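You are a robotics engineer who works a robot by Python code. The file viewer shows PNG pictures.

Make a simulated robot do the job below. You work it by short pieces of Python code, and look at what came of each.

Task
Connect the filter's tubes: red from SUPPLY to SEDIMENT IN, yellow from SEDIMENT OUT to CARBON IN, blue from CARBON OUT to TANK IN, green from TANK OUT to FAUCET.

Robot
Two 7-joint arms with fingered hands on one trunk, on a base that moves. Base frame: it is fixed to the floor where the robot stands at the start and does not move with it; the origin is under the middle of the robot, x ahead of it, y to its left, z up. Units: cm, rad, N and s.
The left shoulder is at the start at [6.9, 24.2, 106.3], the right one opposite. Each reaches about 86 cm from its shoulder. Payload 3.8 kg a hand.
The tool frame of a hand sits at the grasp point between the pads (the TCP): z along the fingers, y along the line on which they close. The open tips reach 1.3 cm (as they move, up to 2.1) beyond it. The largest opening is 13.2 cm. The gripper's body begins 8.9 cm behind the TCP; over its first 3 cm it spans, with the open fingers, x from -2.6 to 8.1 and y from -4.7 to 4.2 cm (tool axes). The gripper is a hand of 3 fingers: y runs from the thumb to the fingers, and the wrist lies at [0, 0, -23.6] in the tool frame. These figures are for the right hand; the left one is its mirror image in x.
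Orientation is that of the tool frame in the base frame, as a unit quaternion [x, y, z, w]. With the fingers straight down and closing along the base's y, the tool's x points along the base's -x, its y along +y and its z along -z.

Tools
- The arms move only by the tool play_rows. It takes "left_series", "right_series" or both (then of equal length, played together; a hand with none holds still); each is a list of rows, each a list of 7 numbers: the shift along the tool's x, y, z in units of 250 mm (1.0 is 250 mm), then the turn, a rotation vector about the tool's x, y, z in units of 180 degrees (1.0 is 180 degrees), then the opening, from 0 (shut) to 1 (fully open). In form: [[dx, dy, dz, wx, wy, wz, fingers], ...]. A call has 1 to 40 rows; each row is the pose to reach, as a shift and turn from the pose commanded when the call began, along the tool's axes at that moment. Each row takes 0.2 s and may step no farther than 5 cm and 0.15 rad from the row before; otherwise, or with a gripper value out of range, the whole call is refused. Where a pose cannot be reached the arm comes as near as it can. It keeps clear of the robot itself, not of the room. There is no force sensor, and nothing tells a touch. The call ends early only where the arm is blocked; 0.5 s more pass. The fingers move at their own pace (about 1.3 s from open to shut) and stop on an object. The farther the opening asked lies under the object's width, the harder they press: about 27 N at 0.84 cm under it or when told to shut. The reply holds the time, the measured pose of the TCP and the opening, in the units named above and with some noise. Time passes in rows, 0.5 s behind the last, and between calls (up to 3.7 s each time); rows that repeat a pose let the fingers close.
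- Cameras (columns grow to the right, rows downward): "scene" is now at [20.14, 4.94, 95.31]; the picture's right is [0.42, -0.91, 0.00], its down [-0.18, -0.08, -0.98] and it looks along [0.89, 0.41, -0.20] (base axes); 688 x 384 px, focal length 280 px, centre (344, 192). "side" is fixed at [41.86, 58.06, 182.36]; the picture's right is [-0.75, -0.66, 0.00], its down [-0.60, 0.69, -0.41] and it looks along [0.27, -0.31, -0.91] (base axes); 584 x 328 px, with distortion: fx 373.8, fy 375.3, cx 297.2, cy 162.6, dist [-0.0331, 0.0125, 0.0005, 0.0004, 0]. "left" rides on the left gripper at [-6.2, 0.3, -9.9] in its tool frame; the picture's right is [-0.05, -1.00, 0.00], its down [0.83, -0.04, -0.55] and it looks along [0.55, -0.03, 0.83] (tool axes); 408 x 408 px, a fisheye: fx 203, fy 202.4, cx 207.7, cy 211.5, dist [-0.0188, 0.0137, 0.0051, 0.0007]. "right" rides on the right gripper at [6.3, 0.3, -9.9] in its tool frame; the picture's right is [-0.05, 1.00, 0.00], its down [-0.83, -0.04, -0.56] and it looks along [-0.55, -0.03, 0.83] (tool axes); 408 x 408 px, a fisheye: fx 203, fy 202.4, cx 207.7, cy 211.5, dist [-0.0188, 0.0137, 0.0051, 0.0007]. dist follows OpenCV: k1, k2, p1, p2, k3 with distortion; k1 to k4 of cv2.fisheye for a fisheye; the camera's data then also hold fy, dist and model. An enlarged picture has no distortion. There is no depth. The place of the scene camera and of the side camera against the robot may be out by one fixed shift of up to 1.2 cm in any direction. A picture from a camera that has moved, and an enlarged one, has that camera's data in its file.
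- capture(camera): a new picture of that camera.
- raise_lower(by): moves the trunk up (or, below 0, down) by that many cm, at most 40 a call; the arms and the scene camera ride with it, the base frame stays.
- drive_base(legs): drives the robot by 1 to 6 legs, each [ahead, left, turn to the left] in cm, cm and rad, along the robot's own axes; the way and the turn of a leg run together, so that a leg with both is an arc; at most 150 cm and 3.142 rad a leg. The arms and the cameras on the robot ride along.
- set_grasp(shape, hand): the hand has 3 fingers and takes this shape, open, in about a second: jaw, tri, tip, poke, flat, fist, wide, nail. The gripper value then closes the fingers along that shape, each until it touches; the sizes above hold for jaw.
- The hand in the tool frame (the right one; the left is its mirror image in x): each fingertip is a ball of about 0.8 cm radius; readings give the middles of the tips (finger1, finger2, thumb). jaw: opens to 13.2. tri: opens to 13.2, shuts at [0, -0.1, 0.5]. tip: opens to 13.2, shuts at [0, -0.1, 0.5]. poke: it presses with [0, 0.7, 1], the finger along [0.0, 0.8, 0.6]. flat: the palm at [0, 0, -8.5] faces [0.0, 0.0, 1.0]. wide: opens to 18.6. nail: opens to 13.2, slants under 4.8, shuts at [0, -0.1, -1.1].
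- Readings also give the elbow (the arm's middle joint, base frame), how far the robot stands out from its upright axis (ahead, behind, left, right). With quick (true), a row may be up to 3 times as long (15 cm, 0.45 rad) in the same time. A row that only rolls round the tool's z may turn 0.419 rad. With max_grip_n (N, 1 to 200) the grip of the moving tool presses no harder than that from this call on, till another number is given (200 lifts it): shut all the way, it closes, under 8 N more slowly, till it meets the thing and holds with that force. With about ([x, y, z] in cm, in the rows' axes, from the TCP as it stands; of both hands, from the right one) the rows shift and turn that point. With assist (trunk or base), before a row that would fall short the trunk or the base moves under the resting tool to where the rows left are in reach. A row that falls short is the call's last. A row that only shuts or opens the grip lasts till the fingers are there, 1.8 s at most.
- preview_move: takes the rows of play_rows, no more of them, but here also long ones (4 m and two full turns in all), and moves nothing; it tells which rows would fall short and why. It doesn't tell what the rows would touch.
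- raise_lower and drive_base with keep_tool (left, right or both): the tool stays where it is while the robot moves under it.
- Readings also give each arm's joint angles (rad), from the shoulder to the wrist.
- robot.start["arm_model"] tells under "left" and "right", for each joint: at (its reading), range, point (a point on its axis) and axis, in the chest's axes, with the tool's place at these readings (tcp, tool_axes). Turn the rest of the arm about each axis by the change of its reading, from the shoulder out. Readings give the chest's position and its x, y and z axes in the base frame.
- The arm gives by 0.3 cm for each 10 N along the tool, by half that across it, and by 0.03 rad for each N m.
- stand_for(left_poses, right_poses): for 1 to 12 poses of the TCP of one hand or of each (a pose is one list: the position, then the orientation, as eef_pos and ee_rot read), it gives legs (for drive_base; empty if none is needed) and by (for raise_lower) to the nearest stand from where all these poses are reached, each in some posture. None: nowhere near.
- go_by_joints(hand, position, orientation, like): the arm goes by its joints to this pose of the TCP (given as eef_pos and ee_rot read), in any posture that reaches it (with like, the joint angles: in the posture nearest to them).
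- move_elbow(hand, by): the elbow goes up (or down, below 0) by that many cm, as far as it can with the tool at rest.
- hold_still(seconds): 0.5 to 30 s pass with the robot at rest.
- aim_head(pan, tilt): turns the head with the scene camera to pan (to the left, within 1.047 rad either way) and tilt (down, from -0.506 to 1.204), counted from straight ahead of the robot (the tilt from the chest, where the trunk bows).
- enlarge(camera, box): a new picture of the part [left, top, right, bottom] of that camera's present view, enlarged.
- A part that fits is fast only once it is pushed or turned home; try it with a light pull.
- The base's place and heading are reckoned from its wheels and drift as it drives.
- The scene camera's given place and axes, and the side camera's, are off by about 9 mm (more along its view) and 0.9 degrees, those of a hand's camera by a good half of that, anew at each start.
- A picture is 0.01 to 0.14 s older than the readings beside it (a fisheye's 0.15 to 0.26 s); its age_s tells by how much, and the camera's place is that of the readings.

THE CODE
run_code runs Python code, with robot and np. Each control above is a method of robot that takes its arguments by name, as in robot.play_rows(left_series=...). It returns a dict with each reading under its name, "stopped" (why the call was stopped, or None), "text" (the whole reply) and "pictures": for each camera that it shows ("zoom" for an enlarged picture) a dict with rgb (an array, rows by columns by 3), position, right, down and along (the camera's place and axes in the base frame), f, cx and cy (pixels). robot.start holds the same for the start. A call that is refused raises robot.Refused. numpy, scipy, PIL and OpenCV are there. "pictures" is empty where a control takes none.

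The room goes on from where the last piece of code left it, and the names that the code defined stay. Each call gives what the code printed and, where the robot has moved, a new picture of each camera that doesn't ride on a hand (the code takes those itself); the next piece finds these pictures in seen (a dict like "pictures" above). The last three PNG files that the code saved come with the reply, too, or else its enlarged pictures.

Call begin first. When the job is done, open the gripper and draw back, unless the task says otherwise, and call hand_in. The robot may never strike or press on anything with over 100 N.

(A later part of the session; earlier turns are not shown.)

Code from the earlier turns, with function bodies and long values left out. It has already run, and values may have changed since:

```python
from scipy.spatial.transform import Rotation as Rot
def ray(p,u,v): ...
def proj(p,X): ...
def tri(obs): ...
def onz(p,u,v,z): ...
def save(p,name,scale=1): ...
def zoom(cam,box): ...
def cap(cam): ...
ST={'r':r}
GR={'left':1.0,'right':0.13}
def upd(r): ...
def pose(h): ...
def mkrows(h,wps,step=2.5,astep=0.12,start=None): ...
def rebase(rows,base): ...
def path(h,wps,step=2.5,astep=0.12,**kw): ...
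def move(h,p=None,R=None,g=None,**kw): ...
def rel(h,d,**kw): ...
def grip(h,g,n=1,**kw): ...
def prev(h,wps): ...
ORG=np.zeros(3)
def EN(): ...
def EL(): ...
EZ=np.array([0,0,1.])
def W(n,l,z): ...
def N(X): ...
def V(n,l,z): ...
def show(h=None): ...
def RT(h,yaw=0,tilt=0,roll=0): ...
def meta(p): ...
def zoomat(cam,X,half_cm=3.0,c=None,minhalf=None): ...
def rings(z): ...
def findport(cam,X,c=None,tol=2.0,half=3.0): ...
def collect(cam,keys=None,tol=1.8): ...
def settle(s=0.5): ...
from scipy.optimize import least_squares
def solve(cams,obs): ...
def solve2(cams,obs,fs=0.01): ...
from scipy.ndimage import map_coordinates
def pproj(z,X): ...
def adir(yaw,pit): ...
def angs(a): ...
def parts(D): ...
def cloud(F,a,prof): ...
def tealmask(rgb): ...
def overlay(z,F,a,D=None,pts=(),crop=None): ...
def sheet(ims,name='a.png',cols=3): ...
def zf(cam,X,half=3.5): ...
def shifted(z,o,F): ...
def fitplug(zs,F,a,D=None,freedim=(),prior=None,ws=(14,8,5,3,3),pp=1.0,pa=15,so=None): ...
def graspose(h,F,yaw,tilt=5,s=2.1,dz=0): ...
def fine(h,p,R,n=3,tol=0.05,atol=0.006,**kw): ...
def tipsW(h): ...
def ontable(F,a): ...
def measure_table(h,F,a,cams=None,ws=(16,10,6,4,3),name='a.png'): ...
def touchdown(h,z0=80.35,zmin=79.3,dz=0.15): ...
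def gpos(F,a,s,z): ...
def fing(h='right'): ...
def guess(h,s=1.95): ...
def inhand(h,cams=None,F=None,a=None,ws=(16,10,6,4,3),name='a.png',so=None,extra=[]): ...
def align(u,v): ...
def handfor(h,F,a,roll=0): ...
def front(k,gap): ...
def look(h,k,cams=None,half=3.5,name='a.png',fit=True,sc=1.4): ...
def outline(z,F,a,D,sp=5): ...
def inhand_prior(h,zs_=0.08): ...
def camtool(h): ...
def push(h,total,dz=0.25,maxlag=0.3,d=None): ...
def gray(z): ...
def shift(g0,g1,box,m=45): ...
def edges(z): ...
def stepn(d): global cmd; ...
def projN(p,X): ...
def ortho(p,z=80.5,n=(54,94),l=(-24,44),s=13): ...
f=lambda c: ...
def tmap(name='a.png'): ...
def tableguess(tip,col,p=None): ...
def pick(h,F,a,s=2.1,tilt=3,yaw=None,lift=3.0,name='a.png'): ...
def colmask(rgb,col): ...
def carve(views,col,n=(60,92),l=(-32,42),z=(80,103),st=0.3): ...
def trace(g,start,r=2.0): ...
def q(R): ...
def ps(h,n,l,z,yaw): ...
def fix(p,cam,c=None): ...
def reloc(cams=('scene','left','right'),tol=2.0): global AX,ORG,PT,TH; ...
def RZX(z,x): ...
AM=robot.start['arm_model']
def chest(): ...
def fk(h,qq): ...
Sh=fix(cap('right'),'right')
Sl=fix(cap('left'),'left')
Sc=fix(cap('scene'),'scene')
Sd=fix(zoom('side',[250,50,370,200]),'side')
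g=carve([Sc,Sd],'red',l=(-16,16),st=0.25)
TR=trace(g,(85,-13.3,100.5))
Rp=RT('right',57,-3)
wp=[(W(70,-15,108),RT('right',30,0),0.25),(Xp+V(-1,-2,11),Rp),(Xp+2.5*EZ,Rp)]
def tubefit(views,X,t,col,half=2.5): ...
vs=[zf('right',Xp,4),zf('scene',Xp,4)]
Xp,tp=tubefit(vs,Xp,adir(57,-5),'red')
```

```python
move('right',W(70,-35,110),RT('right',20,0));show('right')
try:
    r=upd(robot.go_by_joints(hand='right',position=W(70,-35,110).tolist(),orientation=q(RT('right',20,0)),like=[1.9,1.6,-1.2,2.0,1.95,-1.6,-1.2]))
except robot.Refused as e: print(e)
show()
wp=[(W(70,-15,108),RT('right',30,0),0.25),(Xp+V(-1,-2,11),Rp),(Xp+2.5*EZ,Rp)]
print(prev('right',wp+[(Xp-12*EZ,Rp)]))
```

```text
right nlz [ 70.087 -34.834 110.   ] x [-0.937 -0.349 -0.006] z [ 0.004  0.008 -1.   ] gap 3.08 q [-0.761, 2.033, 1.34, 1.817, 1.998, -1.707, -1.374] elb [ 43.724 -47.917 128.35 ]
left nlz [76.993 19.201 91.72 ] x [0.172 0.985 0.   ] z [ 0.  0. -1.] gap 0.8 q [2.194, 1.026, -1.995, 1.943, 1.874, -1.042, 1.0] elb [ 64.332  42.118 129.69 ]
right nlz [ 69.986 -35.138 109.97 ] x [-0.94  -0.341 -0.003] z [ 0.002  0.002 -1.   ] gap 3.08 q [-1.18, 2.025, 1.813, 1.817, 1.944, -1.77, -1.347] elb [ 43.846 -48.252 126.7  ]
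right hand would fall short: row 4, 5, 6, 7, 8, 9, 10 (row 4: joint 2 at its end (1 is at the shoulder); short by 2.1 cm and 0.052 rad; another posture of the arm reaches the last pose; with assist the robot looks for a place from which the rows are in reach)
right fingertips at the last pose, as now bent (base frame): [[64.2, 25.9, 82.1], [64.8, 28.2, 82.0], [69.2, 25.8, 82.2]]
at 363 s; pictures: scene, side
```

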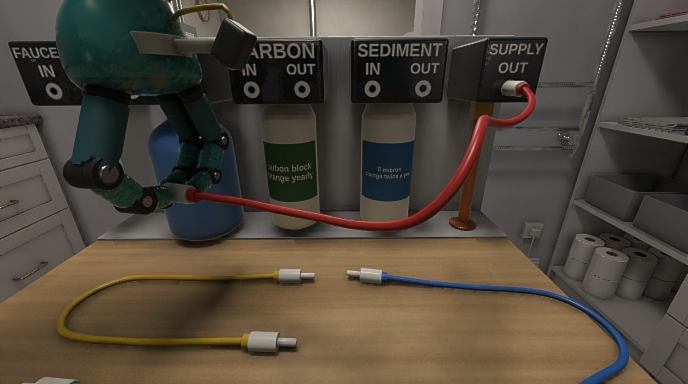

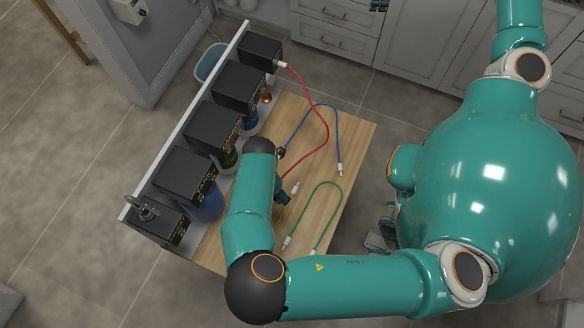

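```python
def ik(h,p,R,q0,fix1=None):
    rg=np.array(AM[h]['range']);q0=np.clip(q0,rg[:,0]+0.03,rg[:,1]-0.03)
    def f(x):
        a,b,_=fk(h,x);r_=np.r_[a-p,(R.inv()*b).as_rotvec()*20,0.02*(x-q0)]
        return r_ if fix1 is None else np.r_[r_,(x[0]-fix1)*20]
    s=least_squares(f,q0,bounds=(rg[:,0]+0.02,rg[:,1]-0.02),max_nfev=60)
    return s.x,np.linalg.norm(s.fun[:6])
for P_,y in (((70,-35,110),20),((72,-22,106),20),((71.8,4.8,95),57)):
    print(P_)
    for q1 in (0.5,1.0,1.5,1.9,2.3):
        x,e=ik('right',W(*P_),RT('right',y,0),np.array([q1,1.4,-1.2,2.0,1.9,-1.6,-1.2]),q1);print('  ',np.round(x,2),round(e,2),N(fk('right',x)[2][3]))
```

```text
(70, -35, 110)
   [ 0.48  2.16 -0.    1.94  2.18 -1.49 -1.47] 1.54 [ 39.83  -46.5   132.665]
   [ 1.01  1.65 -0.17  1.93  1.89 -1.99 -1.23] 0.38 [ 47.184 -50.085 120.235]
   [ 1.5   1.81 -0.81  1.95  1.97 -1.82 -1.3 ] 0.0 [ 45.185 -49.477 125.3  ]
   [ 1.9   1.83 -1.25  1.96  1.98 -1.77 -1.32] 0.0 [ 44.585 -49.185 126.728]
   [ 2.3   1.84 -1.69  1.96  1.97 -1.73 -1.33] 0.0 [ 44.173 -48.916 127.787]
(72, -22, 106)
   [ 0.34  2.55  0.05  2.21  2.45 -0.94 -1.39] 5.45 [ 39.612 -37.935 141.2  ]
   [ 1.09  1.28 -0.21  2.14  1.76 -1.99 -0.84] 3.19 [ 55.205 -46.613 112.303]
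   [ 1.5   1.4  -0.72  2.07  1.86 -1.87 -0.83] 0.0 [ 56.371 -45.671 120.137]
   [ 1.9   1.52 -1.25  2.08  1.94 -1.65 -0.91] 0.0 [ 53.955 -45.626 126.315]
   [ 2.3   1.53 -1.74  2.09  2.   -1.49 -0.97] 0.0 [ 52.404 -44.575 130.725]
(71.8, 4.8, 95)
   [ 0.87  0.34 -0.44  2.21  0.85 -1.99 -1.36] 10.21 [ 57.683 -25.24   90.363]
   [ 1.21  0.45 -0.64  2.03  1.17 -1.99 -1.11] 4.91 [ 65.228 -25.372  99.253]
   [ 1.5   0.48 -0.87  1.87  1.38 -1.97 -0.99] 0.0 [ 69.125 -22.892 107.646]
   [ 1.9   0.68 -1.37  1.88  1.69 -1.48 -0.97] 0.0 [ 69.642 -24.945 120.966]
   [ 2.3   0.67 -1.85  1.88  1.99 -1.07 -1.09] 0.0 [ 66.693 -21.542 131.858]
at 363 s; pictures: none, as the robot has not moved
```

```python
sd_=fix(cap('side'),'side');print('cabinet foot',N(onz(sd_,372,66,5)),N(onz(sd_,440,100,5)))
qa=np.array(ST['r']['right_joint angles']);qb=np.array([1.9,1.83,-1.25,1.96,1.98,-1.77,-1.32]);qm=np.array([0.35,2.35,0.0,1.95,2.2,-1.4,-1.4])
for A_,B_ in ((qa,qb),(qa,qm),(qm,qb)):
    print('--')
    for t in np.linspace(0,1,5):
        p,R,pts=fk('right',A_+(B_-A_)*t);print(N(p),N(R.apply([0,0,1])+ORG),'elb',N(pts[3]))
```

```text
cabinet foot [  74.534 -101.24     5.   ] [ 31.636 -94.996   5.   ]
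--
[ 69.981 -35.08  109.984] [-0.     0.003 -1.   ] elb [ 44.152 -48.519 126.644]
[ 68.965 -37.689 110.676] [ 0.024 -0.064 -0.998] elb [ 42.166 -48.832 127.464]
[ 68.687 -38.995 110.108] [ 0.032 -0.045 -0.999] elb [ 41.376 -49.584 126.388]
[ 69.418 -37.616 109.401] [ 0.019  0.002 -1.   ] elb [ 42.713 -49.852 125.495]
[ 69.944 -34.891 110.036] [-0.004 -0.    -1.   ] elb [ 44.679 -49.162 126.734]
--
[ 69.981 -35.08  109.984] [-0.     0.003 -1.   ] elb [ 44.152 -48.519 126.644]
[ 70.548 -31.888 108.056] [-0.034 -0.016 -0.999] elb [ 46.021 -47.075 128.373]
[ 70.565 -31.178 107.355] [-0.046 -0.068 -0.997] elb [ 46.256 -45.381 131.312]
[ 70.102 -33.066 107.954] [-0.032 -0.114 -0.993] elb [ 44.327 -43.845 134.573]
[ 68.8   -36.824 109.531] [ 0.013 -0.12  -0.993] elb [ 40.195 -42.81  137.057]
--
[ 68.8   -36.824 109.531] [ 0.013 -0.12  -0.993] elb [ 40.195 -42.81  137.057]
[ 67.385 -39.657 110.141] [ 0.048 -0.041 -0.998] elb [ 37.305 -46.234 133.379]
[ 67.335 -39.614 109.295] [ 0.047  0.038 -0.998] elb [ 37.674 -48.7   129.347]
[ 68.47  -37.564 108.875] [ 0.02   0.064 -0.998] elb [ 40.642 -49.731 126.742]
[ 69.944 -34.891 110.036] [-0.004 -0.    -1.   ] elb [ 44.679 -49.162 126.734]
at 363 s; pictures: none, as the robot has not moved
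```

```python
def gojoints(h,p,R,like):
    try: r=upd(robot.go_by_joints(hand=h,position=list(map(float,p)),orientation=q(R),like=list(map(float,like))));print(r['text'].split('\n')[0])
    except robot.Refused as e: print(e)
    show(h)
gojoints('right',W(70,-35,110),RT('right',20,0),qb)
print(ST['r']['text'])
```

```text
clock: 369.3
right nlz [ 69.996 -35.141 109.98 ] x [-0.939 -0.345  0.002] z [-0.002 -0.    -1.   ] gap 3.08 q [-1.18, 2.023, 1.834, 1.817, 1.943, -1.784, -1.346] elb [ 44.463 -48.582 126.02 ]
clock: 369.3
left_eef_pos: [67.69, 41.51, 91.81]
left_ee_rot: [0.654, 0.757, 0.003, -0.002]
left_finger_gap: 0.74
left_shape: nail
left_fingertips: [[-1.23, 1.1, -1.06], [1.2, 1.01, -1.06], [0.01, -1.37, -1.25]]
left_joint angles: [2.229, 1.026, -2.021, 1.953, 1.883, -1.031, 1.002]
left_elbow: [48.31, 59.12, 130.05]
right_eef_pos: [77.97, -12.24, 109.98]
right_ee_rot: [-0.329, 0.944, 0.0, -0.001]
right_finger_gap: 3.08
right_shape: nail
right_fingertips: [[1.19, 2.44, -1.07], [-1.19, 2.4, -1.1], [-0.04, -2.54, -1.21]]
right_joint angles: [-1.18, 2.023, 1.834, 1.817, 1.943, -1.784, -1.346]
right_elbow: [57.93, -33.0, 126.02]
trunk travel left (down, up): [-44.4, 3.7]
robot x, y, heading: [29.92, 13.46, 0.318]
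stands out: [51.0, 28.0, 45.0, 60.2]
chest position: [31.19, 14.01, 114.89]
chest axes: [[0.9116, 0.2989, -0.2823], [-0.3116, 0.9502, 0.0], [0.2683, 0.0879, 0.9593]]
head pan, tilt: [0.0, 0.4]
at 369 s; pictures: scene, side
```

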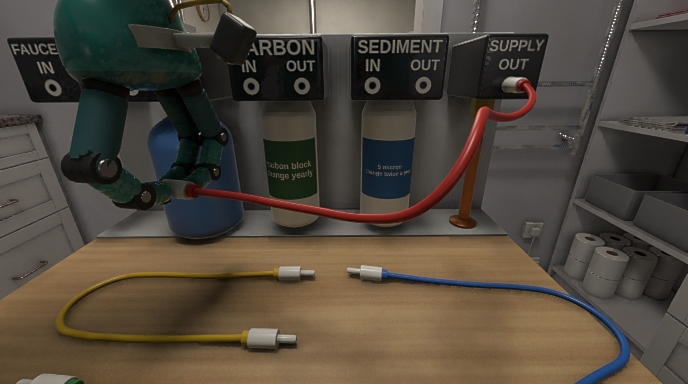

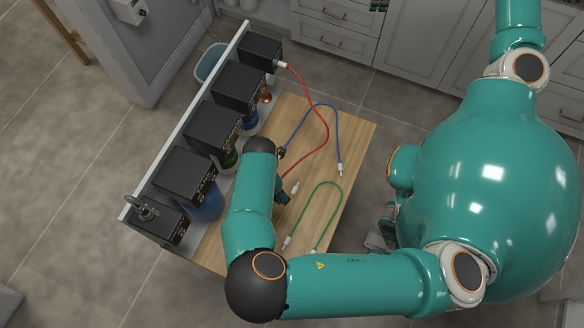

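```python
qm=np.array([0.6,2.0,-0.1,1.8,2.0,-1.6,-1.4])
p,R,_=fk('right',qm);print(N(p))
gojoints('right',p,R,qm)
```

```text
[ 71.472 -41.473 108.469]
clock: 373.4
right nlz [ 71.465 -41.511 108.45 ] x [-0.982 -0.172 -0.072] z [ 0.072  0.003 -0.997] gap 3.08 q [-0.487, 1.957, 0.956, 1.733, 1.927, -1.62, -1.389] elb [ 41.258 -48.978 127.56 ]
at 373 s; pictures: scene, side
```

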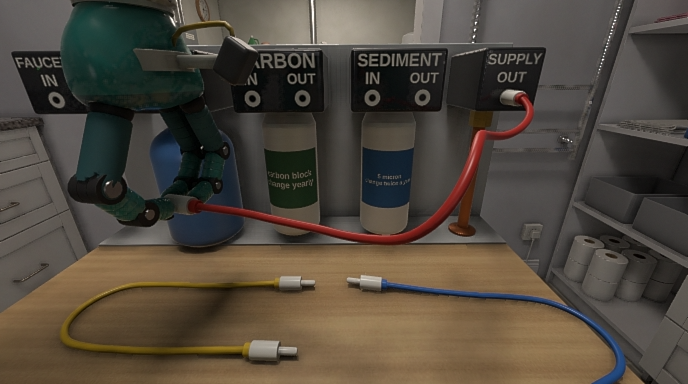

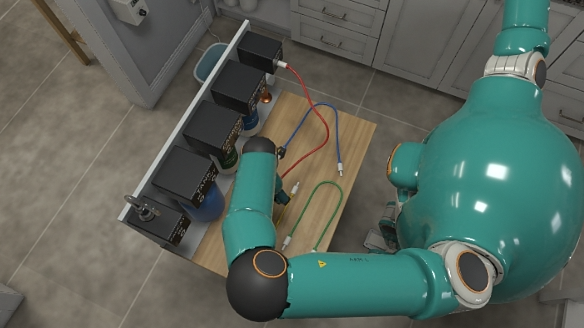

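```python
qa=np.array(ST['r']['right_joint angles'])
for P_,y in (((66,-6,112),30),((68,-8,110),30)):
  for q1 in (1.7,2.0,2.3):
    x,e=ik('right',W(*P_),RT('right',y,0),np.array([q1,1.0,-1.2,2.0,1.9,-1.6,-0.8]),q1);print(P_,np.round(x,2),round(e,2))
    print('    ',[np.round(N(fk('right',qa+(x-qa)*t)[0])).tolist() for t in np.linspace(0,1,7)])
print(ST['r']['trunk travel left (down, up)'])
```

```text
(66, -6, 112) [ 1.73  0.91 -0.69  2.11  1.97 -1.99 -0.41] 0.72
     [[71.0, -41.0, 109.0], [69.0, -41.0, 108.0], [69.0, -37.0, 106.0], [71.0, -30.0, 105.0], [71.0, -21.0, 107.0], [69.0, -12.0, 109.0], [66.0, -6.0, 112.0]]
(66, -6, 112) [ 2.    1.06 -1.04  2.1   2.07 -1.75 -0.52] 0.0
     [[71.0, -41.0, 109.0], [70.0, -41.0, 108.0], [71.0, -36.0, 107.0], [72.0, -28.0, 106.0], [72.0, -18.0, 108.0], [69.0, -10.0, 110.0], [66.0, -6.0, 112.0]]
(66, -6, 112) [ 2.3   1.14 -1.42  2.11  2.17 -1.53 -0.66] 0.0
     [[71.0, -41.0, 109.0], [71.0, -40.0, 108.0], [72.0, -34.0, 107.0], [73.0, -25.0, 107.0], [72.0, -15.0, 109.0], [69.0, -8.0, 111.0], [66.0, -6.0, 112.0]]
(68, -8, 110) [ 1.7   0.96 -0.74  2.09  1.92 -1.98 -0.51] 0.0
     [[71.0, -41.0, 109.0], [69.0, -42.0, 108.0], [69.0, -38.0, 105.0], [71.0, -31.0, 104.0], [71.0, -22.0, 105.0], [70.0, -14.0, 108.0], [68.0, -8.0, 110.0]]
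(68, -8, 110) [ 2.    1.14 -1.15  2.1   2.03 -1.69 -0.64] 0.0
     [[71.0, -41.0, 109.0], [70.0, -41.0, 108.0], [71.0, -36.0, 106.0], [73.0, -29.0, 105.0], [73.0, -20.0, 107.0], [71.0, -12.0, 108.0], [68.0, -8.0, 110.0]]
(68, -8, 110) [ 2.3   1.19 -1.53  2.1   2.12 -1.48 -0.75] 0.0
     [[71.0, -41.0, 109.0], [71.0, -40.0, 107.0], [72.0, -35.0, 106.0], [74.0, -26.0, 106.0], [73.0, -17.0, 107.0], [71.0, -10.0, 109.0], [68.0, -8.0, 110.0]]
[-44.4, 3.7]
at 373 s; pictures: none, as the robot has not moved
```

```python
gojoints('right',W(66,-6,112),RT('right',30,0),[2.1,1.09,-1.16,2.1,2.1,-1.68,-0.56]);print(ST['r']['chest position'],ST['r']['trunk travel left (down, up)']);show('left')
```

```text
clock: 378.9
right nlz [ 65.948  -6.061 112.08 ] x [-0.867 -0.499  0.003] z [-0.002 -0.002 -1.   ] gap 3.08 q [2.073, 1.084, -1.11, 2.098, 2.094, -1.717, -0.546] elb [ 63.026 -35.107 129.97 ]
[30.85, 13.93, 115.6] [-45.3, 2.8]
left nlz [76.908 19.134 91.76 ] x [0.172 0.985 0.005] z [ 0.004  0.005 -1.   ] gap 0.72 q [2.182, 1.011, -2.011, 1.934, 1.873, -1.028, 0.997] elb [ 64.2    42.003 129.95 ]
at 379 s; pictures: scene, side
```

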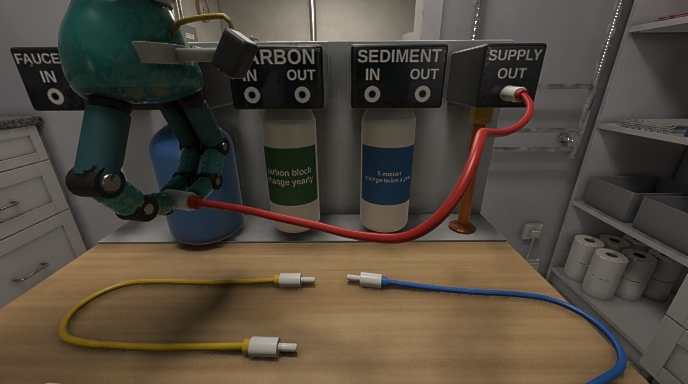

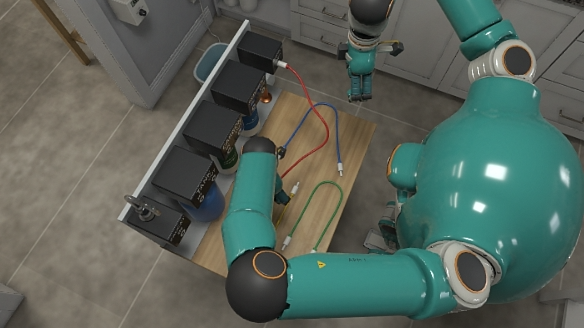

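```python
def go(h,wps,extra=[],**kw):
    t=prev(h,wps+extra)
    if not t.startswith('every row'): raise RuntimeError(t)
    return path(h,wps,**kw)
Xp=W(71.7,4.9,92.8)
go('right',[(Xp+V(-1,-2,12),Rp,0.25),(Xp+2.5*EZ,Rp)],extra=[(Xp-1.2*EZ,Rp)],step=2.0);settle();show()
vs=[zf('right',Xp,4),zf('scene',Xp,4)]
Xp,tp=tubefit(vs,Xp,adir(57,-5),'red')
sheet([overlay(z,None,None,pts=[Xp,Xp+1.2*tp,Xp-1.2*tp]+tipsW('right')) for z in vs])
```

```text
left nlz [76.933 19.147 91.72 ] x [0.172 0.985 0.005] z [ 0.004  0.005 -1.   ] gap 0.75 q [2.166, 1.0, -2.012, 1.925, 1.871, -1.021, 0.993] elb [ 64.081  41.706 130.47 ]
right nlz [71.749  5.02  95.47 ] x [-0.547 -0.836  0.048] z [-0.023 -0.042 -0.999] gap 3.08 q [1.84, 0.627, -1.326, 1.819, 1.682, -1.562, -0.986] elb [ 69.861 -23.766 120.37 ]
tube [71.621  4.966 92.943] (56.39714659624875, -8.626609792565278) [6, 4]
at 382 s; pictures: scene, side, a.png
```

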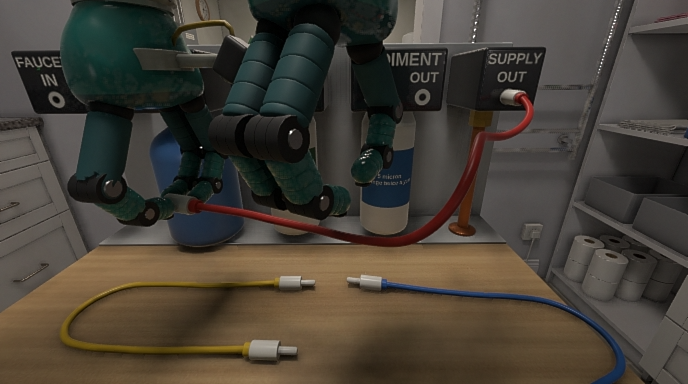

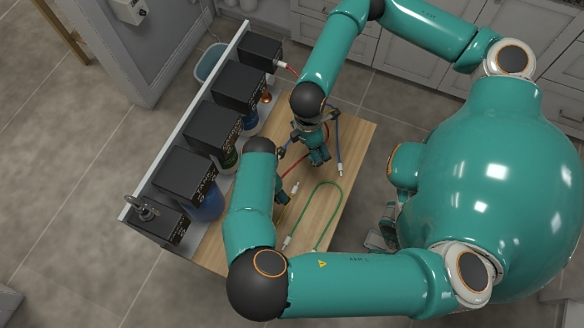

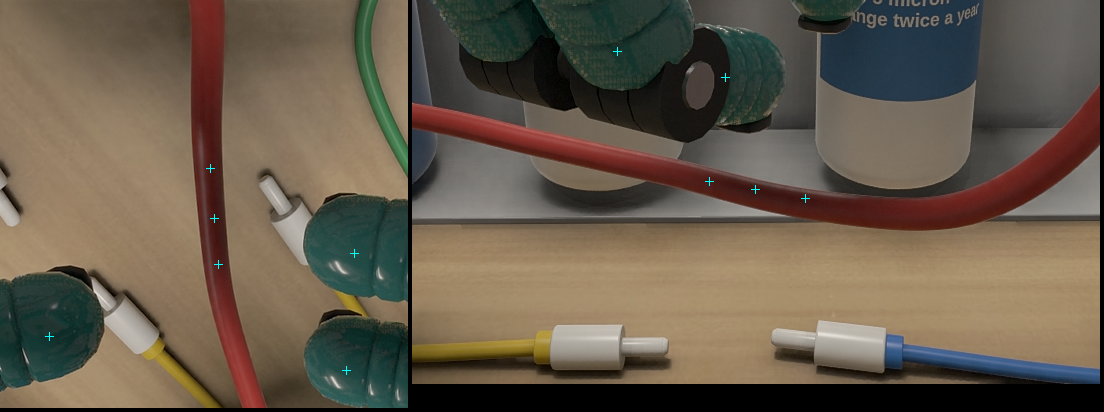

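```python
Rp=RT('right',56.4,-6);pp_=Xp-Rp.apply([0,0,-0.95])
go('right',[(pp_,Rp)],step=0.8)
z0=zf('right',Xp,3.5)
grip('right',0.0,max_grip_n=10);settle(1.0);fing('right')
vs=[z0,zf('right',Xp,3.5),zf('scene',Xp,4)]
sheet([overlay(z,None,None,pts=[Xp]) for z in vs])
```

```text
[[1.18, 0.53, -1.0], [-1.13, 0.53, -1.0], [0.03, -1.23, -1.08]] 0.0
at 387 s; pictures: scene, side, a.png
```

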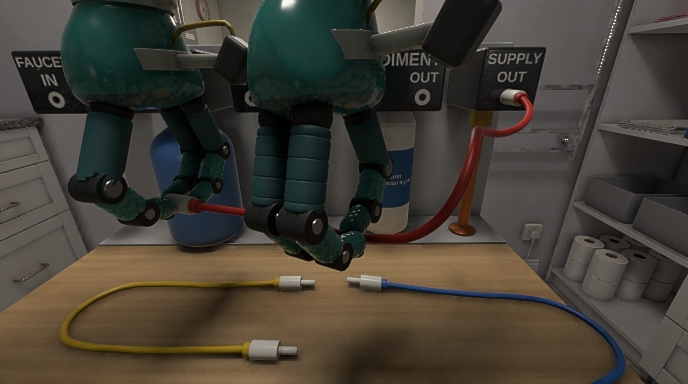

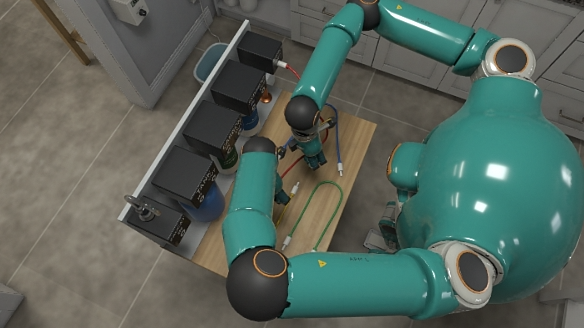

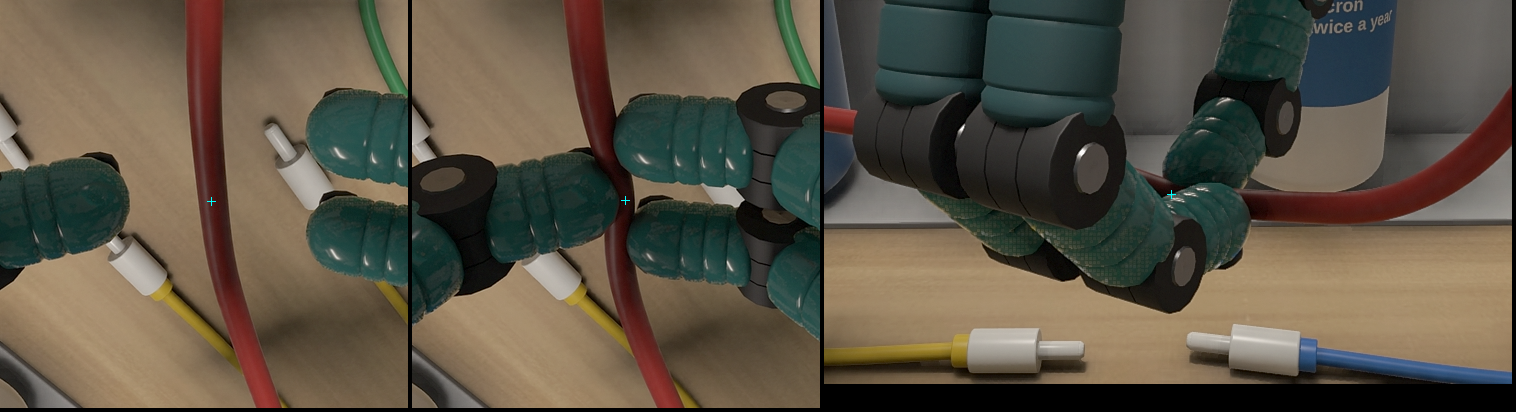

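```python
def both(pl,Rl,pr,Rr,step=1.0,astep=0.08,preview=True,**kw):
    tg={'left':(pl,Rl),'right':(pr,Rr)};d={};n=1
    for h,(p,R) in tg.items():
        p0,R0=pose(h);dp=np.zeros(3) if p is None else R0.inv().apply(p-p0);dr=np.zeros(3) if R is None else (R0.inv()*R).as_rotvec()
        d[h]=(dp,dr);n=max(n,int(np.ceil(np.linalg.norm(dp)/step)),int(np.ceil(np.linalg.norm(dr)/astep)))
    assert n<=40,n
    rows={h+'_series':[[*map(float,d[h][0]*i/n/25),*map(float,d[h][1]*i/n/np.pi),GR[h]] for i in range(1,n+1)] for h in d}
    if preview:
        t=robot.preview_move(**rows)['text']
        if 'fall short' in t: raise RuntimeError(t)
    return upd(robot.play_rows(**rows,**kw))
pl,Rl=pose('left');pr,Rr=pose('right')
dl=W(77.2,19.1,80.45)-pl
both(pl+dl,RT('left',82,0),pr+dl+0.7*EZ,None);settle();show()
upd(robot.aim_head(pan=0.2,tilt=0.65));settle()
sheet([overlay(zf('left',pose('left')[0]+EZ,5),None,None),cap('left')['rgb'],cap('right')['rgb']])
```

```text
left nlz [77.279 18.949 80.38 ] x [0.147 0.989 0.   ] z [ 0.  0. -1.] gap 0.72 q [1.955, 0.857, -2.079, 1.82, 1.688, -0.846, 1.1] elb [ 67.393  39.487 123.64 ]
right nlz [71.879  4.903 81.26 ] x [-0.545 -0.832  0.107] z [-0.063 -0.087 -0.994] gap 0.0 q [1.644, 0.499, -1.501, 1.677, 1.478, -1.422, -1.035] elb [ 69.393 -21.833 112.22 ]
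at 392 s; pictures: scene, side, a.png
```

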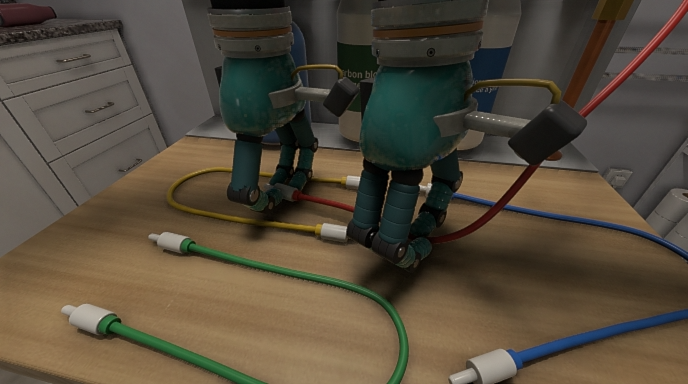

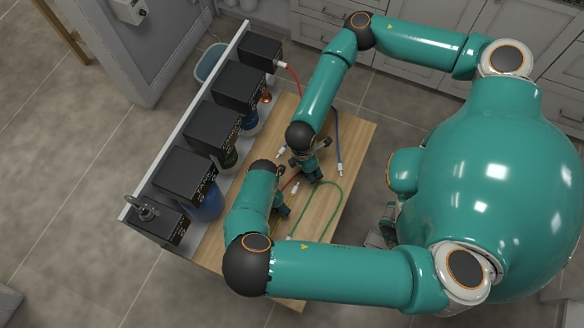

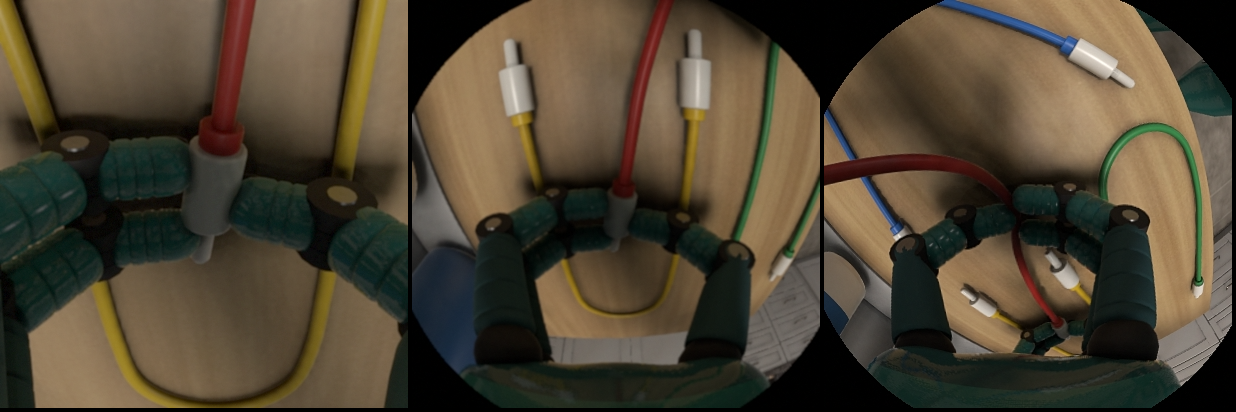

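```python
rel('left',-0.3*EZ)
grip('left',0.18,n=3);settle(1.0);fing('left');show('left')
p,R=pose('left');ag=adir(76,0);Fg=np.r_[(p+0.85*ag)[:2],80.75]
z1=zf('left',Fg-1*ag,4)
F_,a_,_,q_,zz=fitplug([z1],Fg,ag,prior=ontable,so=[0.01],ws=(24,16,10,6,4,3));print(N(F_),angs(a_),q_)
sheet([overlay(z1,F_,a_),cap('left')['rgb'],cap('right')['rgb']])
```

```text
[[-1.21, 1.97, -1.13], [1.27, 2.04, -1.13], [0.02, -2.13, -1.19]] 2.33
left nlz [77.317 18.968 80.28 ] x [0.144 0.99  0.001] z [ 0.002  0.001 -1.   ] gap 2.33 q [1.95, 0.857, -2.079, 1.815, 1.686, -0.845, 1.098] elb [ 67.488  39.235 123.5  ]
[77.972 19.175 80.822] (78.00426224839458, -1.7085360914040781) ([123], 0.45, [0.0, 0.0])
at 400 s; pictures: scene, side, a.png
```

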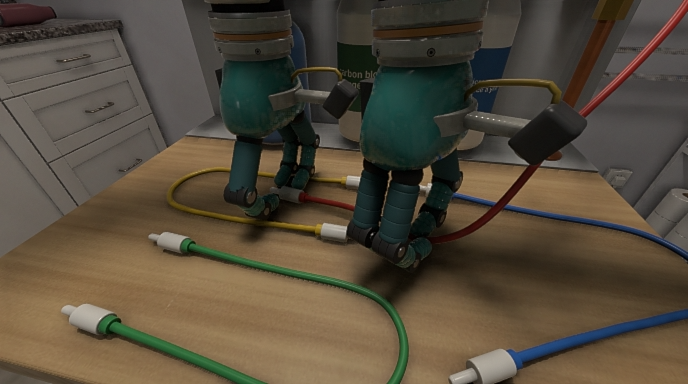

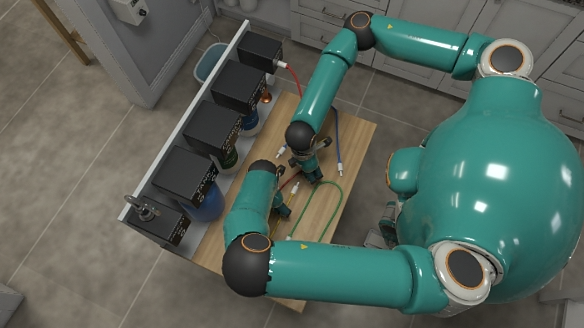

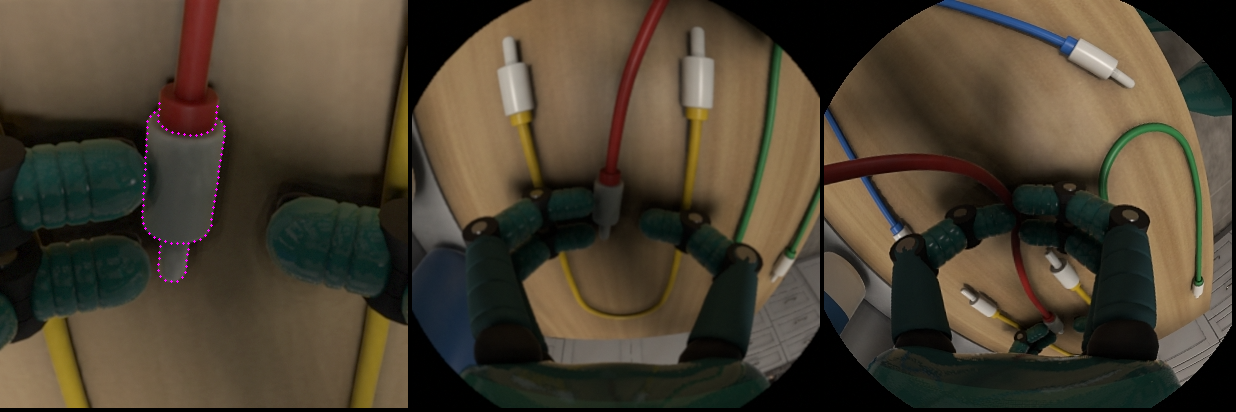

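```python
Rg=RT('left',90,0);pg=gpos(F_,a_,2.1,80.3)+V(0.15,0,0)
go('left',[(pg,Rg)],step=0.5,astep=0.05);settle();show()
z1=zf('left',F_-1*a_,4)
F_,a_,_,q_,zz=fitplug([z1],F_,a_,prior=ontable,so=[0.01],ws=(24,16,10,6,4,3));print(N(F_),angs(a_),q_)
p,R=pose('left');print('F in tool',R.inv().apply(F_-p))
sheet([overlay(z1,F_,a_),overlay(zf('scene',W(76,10,88),9),None,None)])
```

```text
left nlz [77.728 17.021 80.33 ] x [-0.003  1.    -0.002] z [ 0.001 -0.002 -1.   ] gap 2.44 q [1.953, 0.801, -2.072, 1.778, 1.714, -0.845, 1.255] elb [ 68.126  37.592 123.34 ]
right nlz [71.879  4.872 81.27 ] x [-0.545 -0.832  0.107] z [-0.063 -0.087 -0.994] gap 0.0 q [1.639, 0.497, -1.503, 1.674, 1.478, -1.421, -1.037] elb [ 69.579 -21.842 112.61 ]
[77.585 19.741 80.752] (73.43453625245698, -0.5433856408587147) ([34], 0.7, [0.0, 0.0])
F in tool [ 2.719 -0.135 -0.427]
at 401 s; pictures: scene, side, a.png
```

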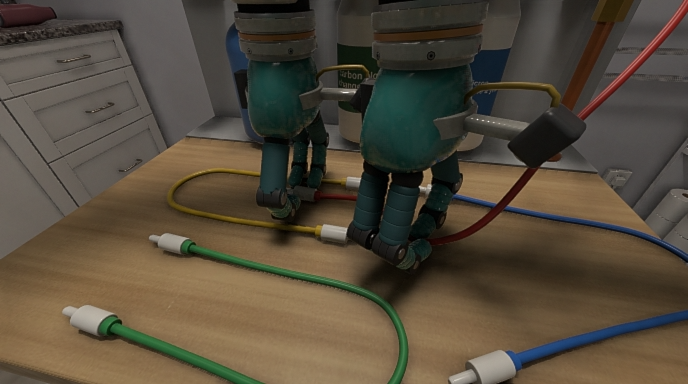

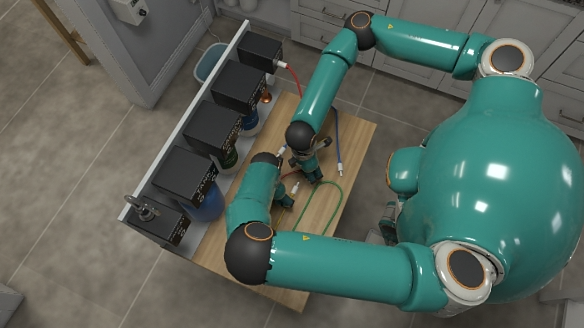

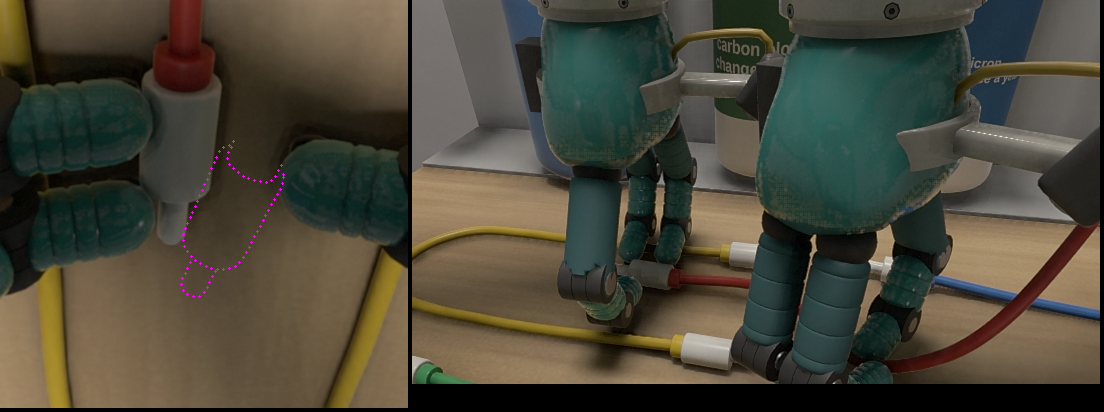

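```python
grip('right',0.0,n=4,max_grip_n=27);fing('right')
ims=[]
def lview(): 
    z=zf('left',pose('left')[0]+0.5*EZ,4);ims.append(overlay(z,None,None));return z
lview()
pl,Rl=pose('left');pr,Rr=pose('right')
both(pl+V(0.1,1.5,0),None,pr+V(-0.2,1.5,0),Rot.from_rotvec([0,0,np.radians(7)])*Rr,step=0.5,astep=0.04);settle();lview()
rel('right',V(-0.3,0.8,0),step=0.4);settle();lview();show()
sheet(ims+[cap('right')['rgb']],cols=4)
```

```text
[[1.21, 0.46, -1.2], [-1.16, 0.42, -1.09], [-0.02, -1.09, -1.21]] 0.0
left nlz [77.659 18.76  80.2  ] x [-0.001  1.    -0.003] z [-0.    -0.003 -1.   ] gap 2.38 q [1.944, 0.838, -2.08, 1.792, 1.702, -0.84, 1.232] elb [ 67.503  38.64  123.5  ]
right nlz [71.544  6.92  81.38 ] x [-0.446 -0.888  0.107] z [-0.055 -0.092 -0.994] gap 0.0 q [1.655, 0.433, -1.503, 1.635, 1.477, -1.433, -1.124] elb [ 69.731 -19.88  112.34 ]
at 406 s; pictures: scene, side, a.png
```

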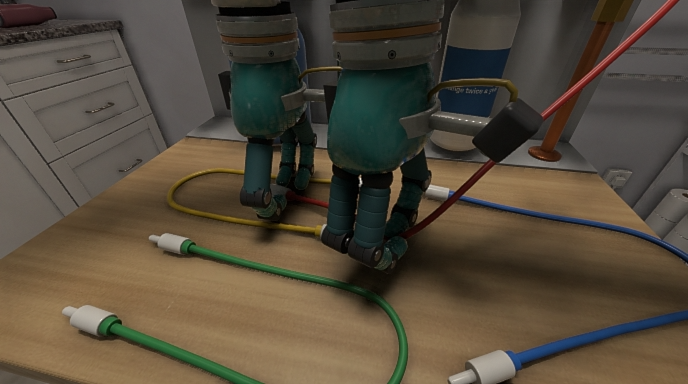

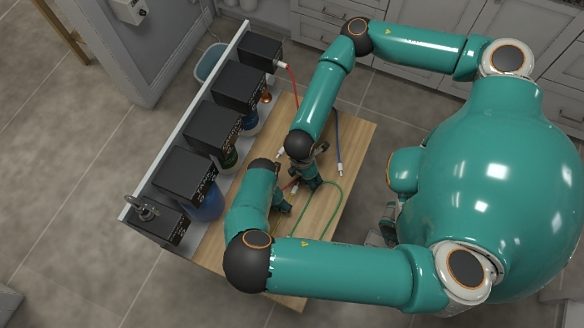

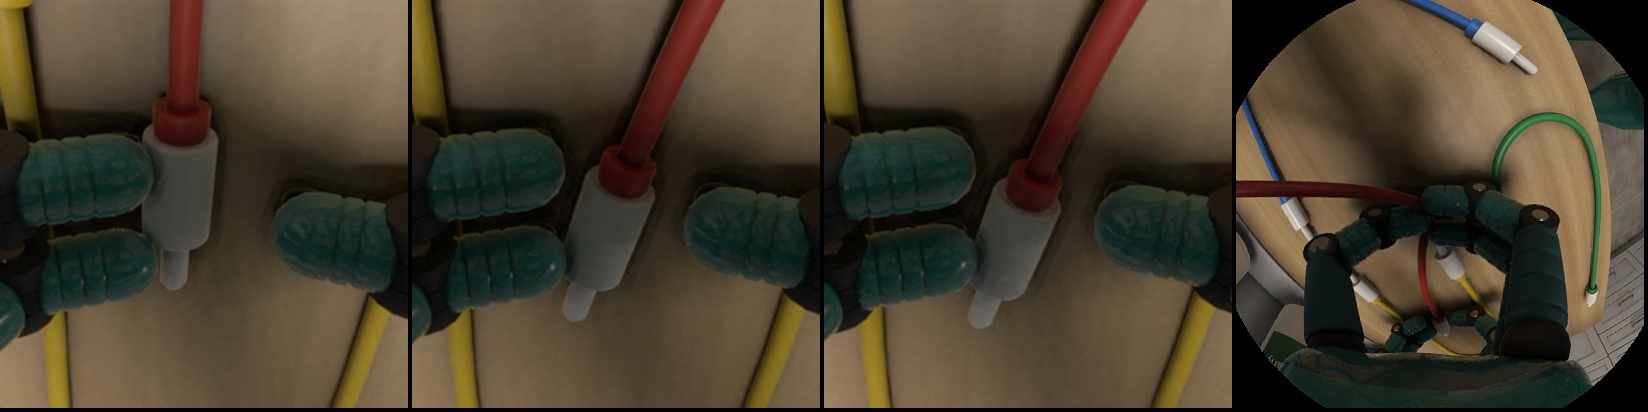

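```python
p,R=pose('left');ag=adir(73,0);Fg=np.r_[(p+R.apply([2.0,-0.35,0]))[:2],80.75]
z1=zf('left',Fg-1*ag,4)
F_,a_,_,q_,zz=fitplug([z1],Fg,ag,prior=ontable,so=[0.01],ws=(24,16,10,6,4,3));print(N(F_),angs(a_),q_,R.inv().apply(F_-p))
sheet([overlay(z1,F_,a_,pts=tipsW('left'))])
```

```text
[76.964 21.63  80.754] (73.99851627024196, 0.45908148333886223) ([30], 0.14, [0.0, 0.0]) [ 2.869 -0.692 -0.562]
at 406 s; pictures: a.png
```

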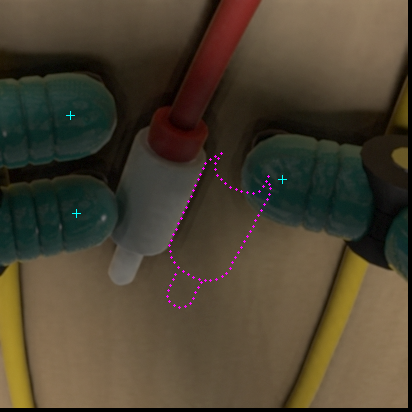

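```python
Fg,ag=tableguess((121,277),(177,138),z1)
F_,a_,_,q_,zz=fitplug([z1],Fg,ag,prior=ontable,so=[0.01],ws=(12,8,6,4,3));print(N(F_),angs(a_),q_,R.inv().apply(F_-p))
sheet([overlay(z1,F_,a_,pts=tipsW('left'))])
```

```text
guess tip [78.767 22.388 80.75 ] yaw 74.19901007193414 len 4.199051697880005
[78.388 20.848 80.821] (74.36812214419749, -0.6288125735104492) ([114], 0.48, [-0.0, 0.0]) [ 2.085  0.73  -0.627]
at 406 s; pictures: a.png
```

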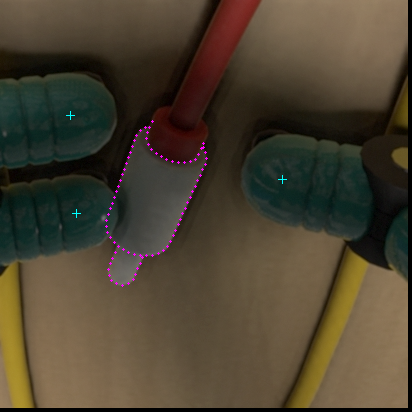

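```python
p,R=pose('left');move('left',p+V(0.2,0.05,0),RT('left',86,0),step=0.5)
lag=touchdown('left');rel('left',(lag-0.1)*EZ)
grip('left',0.0,max_grip_n=8);settle(1.0);fing('left')
grip('left',0.0,n=4,max_grip_n=25);settle(1.0);fing('left')
ims=[];lview()
sheet(ims)
```

```text
touch [80.18 80.01 79.94 79.94] 0.21
[[-1.15, 0.63, -1.07], [1.19, 1.37, -1.1], [-0.05, -1.46, -1.13]] 0.79
[[-1.19, 0.47, -1.16], [1.24, 1.32, -1.03], [-0.02, -1.38, -1.18]] 0.35
at 413 s; pictures: scene, side, a.png
```

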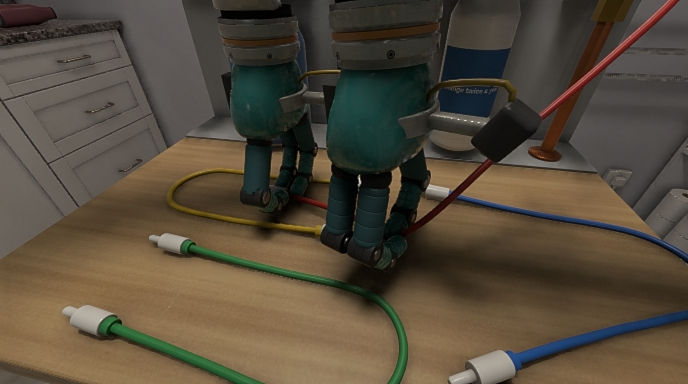

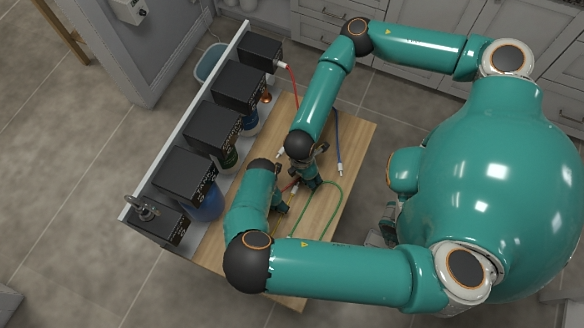

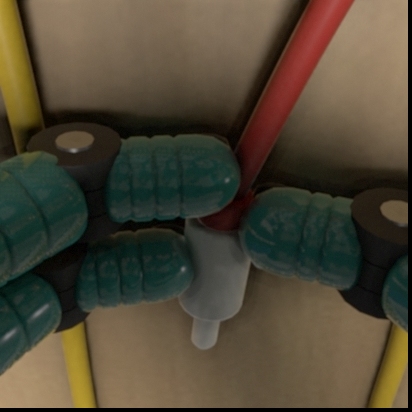

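```python
grip('left',0.16,n=3);settle();rel('left',0.15*EZ)
def fit_tool(h,Ft,yaw_t,table=True,ws=(20,14,10,6,4,3)):
    p,R=pose(h);best=None;z=zf(h,p+R.apply([0.8*(1 if h=='left' else -1),0,-0.8]),3.6)
    sg=1 if h=='left' else -1
    for dx,dy in ((0,0),(0.5,0),(-0.5,0),(0,0.5),(0,-0.5)):
        a=R.apply([sg*np.cos(np.radians(yaw_t)),np.sin(np.radians(yaw_t)),0]);F=p+R.apply([sg*(Ft[0]+dx),Ft[1]+dy,-1.0])
        if table: F[2]=80.78
        o=fitplug([z],F,a,prior=ontable if table else (lambda F,a:[(R.inv().apply(F-1.3*a-p)[2]+1.0)/0.1]),so=[0.005],ws=ws)
        sc_=o[3][0][0]/(0.5+o[3][1])
        if best is None or sc_>best[0]: best=(sc_,o)
    F,a,_,q_,zz=best[1];print('plug',N(F),np.round(angs(a),1),q_,'tool F',R.inv().apply(F-p),'a',R.inv().apply(a))
    return F,a,z
F_,a_,z1=fit_tool('left',(2.5,0.3),10)
sheet([overlay(z1,F_,a_,pts=tipsW('left'))])
```

```text
plug [78.626 20.741 80.801] [72.9 -0.7] ([124], 0.45, [-0.0, 0.0]) tool F [ 2.035  0.576 -0.721] a [0.973 0.231 0.013]
at 417 s; pictures: scene, side, a.png
```

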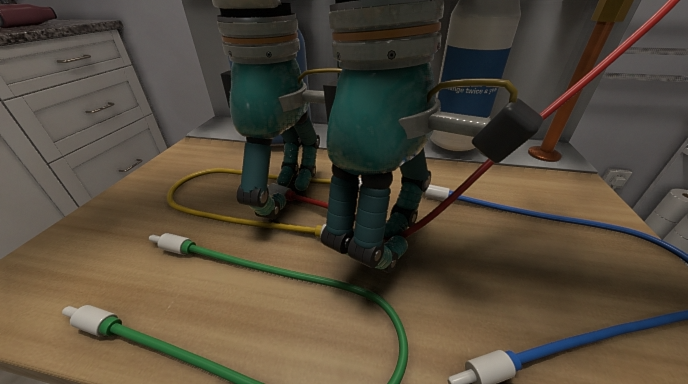

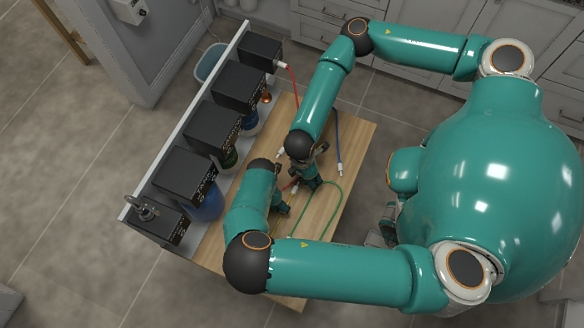

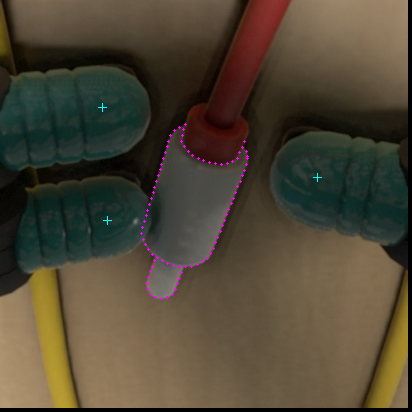

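```python
Rg=RT('left',80,0);pg=gpos(F_,a_,1.85,80.2)+V(-0.1,0,0)
go('left',[(pg,Rg)],step=0.4,astep=0.04)
F_,a_,z1=fit_tool('left',(1.9,0.3),7);ims=[overlay(z1,F_,a_)]
lag=touchdown('left');rel('left',(lag-0.18)*EZ)
grip('left',0.0,max_grip_n=8);settle(1.0);fing('left')
grip('left',0.0,n=4,max_grip_n=25);settle(1.0);fing('left');show('left')
F_,a_,z1=fit_tool('left',(2.0,0.0),0,table=False);ims.append(overlay(z1,F_,a_))
sheet(ims)
```

```text
plug [78.899 20.607 80.805] [71.4 -0.6] ([125], 0.44, [0.0, 0.0]) tool F [ 1.835  0.549 -0.472] a [0.99  0.144 0.012]
touch [80.33 80.21 80.05 79.92 79.82 79.66 79.63 79.63] 0.35
[[-1.23, 1.06, -1.09], [1.21, 1.54, -1.2], [0.03, -1.51, -1.29]] 1.11
[[-1.23, 1.06, -1.09], [1.22, 1.42, -1.11], [0.05, -1.34, -1.31]] 0.95
left nlz [78.373 18.82  79.67 ] x [ 0.177  0.984 -0.002] z [ 0.012 -0.004 -1.   ] gap 0.95 q [1.934, 0.838, -2.08, 1.778, 1.686, -0.829, 1.052] elb [ 67.59   39.032 122.97 ]
plug [78.728 20.842 80.872] [74.5 -0.4] ([106], 0.57, [-0.0, 0.0]) tool F [ 2.05   0.005 -1.207] a [0.996 0.093 0.005]
at 426 s; pictures: scene, side, a.png
```

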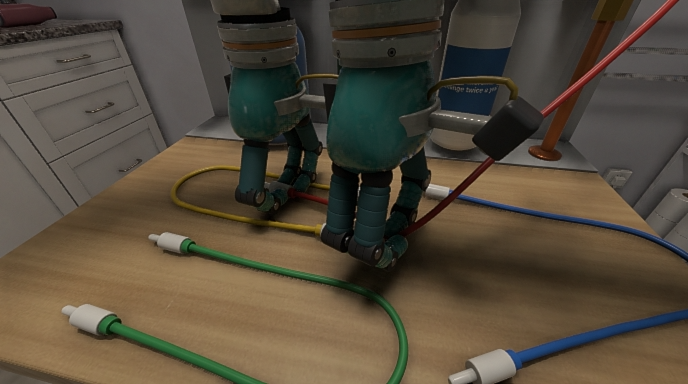

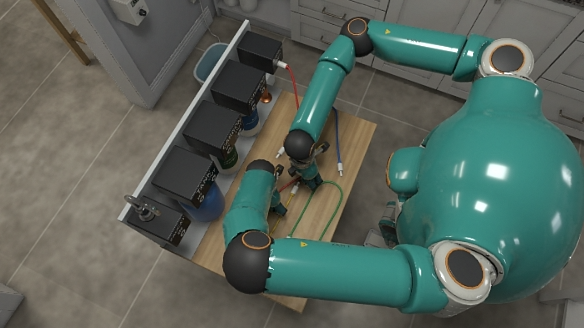

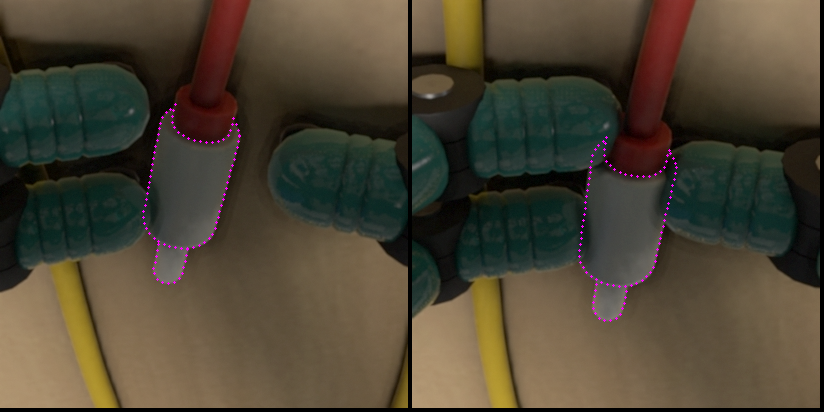

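```python
pl,Rl=pose('left');pr,Rr=pose('right')
both(pl+V(0,0,11),None,pr+V(0,-1.0,10.5),None,step=0.8);settle();fing('left')
F_,a_,z1=fit_tool('left',(2.05,0.0),5,table=False);ims=[overlay(z1,F_,a_)]
grip('right',0.7,n=3);settle()
ims.append(cap('right')['rgb'])
go('right',[(pose('right')[0]+V(-0.5,-1,10),None)],step=1.2);settle()
ims.append(cap('right')['rgb'])
F_,a_,z1=fit_tool('left',(2.05,0.0),5,table=False);ims.append(overlay(z1,F_,a_))
sheet(ims,cols=4)
```

```text
[[-1.18, 0.87, -1.14], [1.22, 1.42, -1.11], [0.05, -1.34, -1.31]] 0.88
plug [78.765 20.615 91.564] [74. -1.] ([104], 0.45, [-0.0, 0.0]) tool F [ 2.075  0.085 -1.084] a [0.995 0.097 0.017]
plug [78.784 20.737 91.385] [74.7 -1. ] ([106], 0.46, [-0.0, -0.0]) tool F [ 1.969  0.084 -0.922] a [0.996 0.089 0.018]
at 435 s; pictures: scene, side, a.png
```

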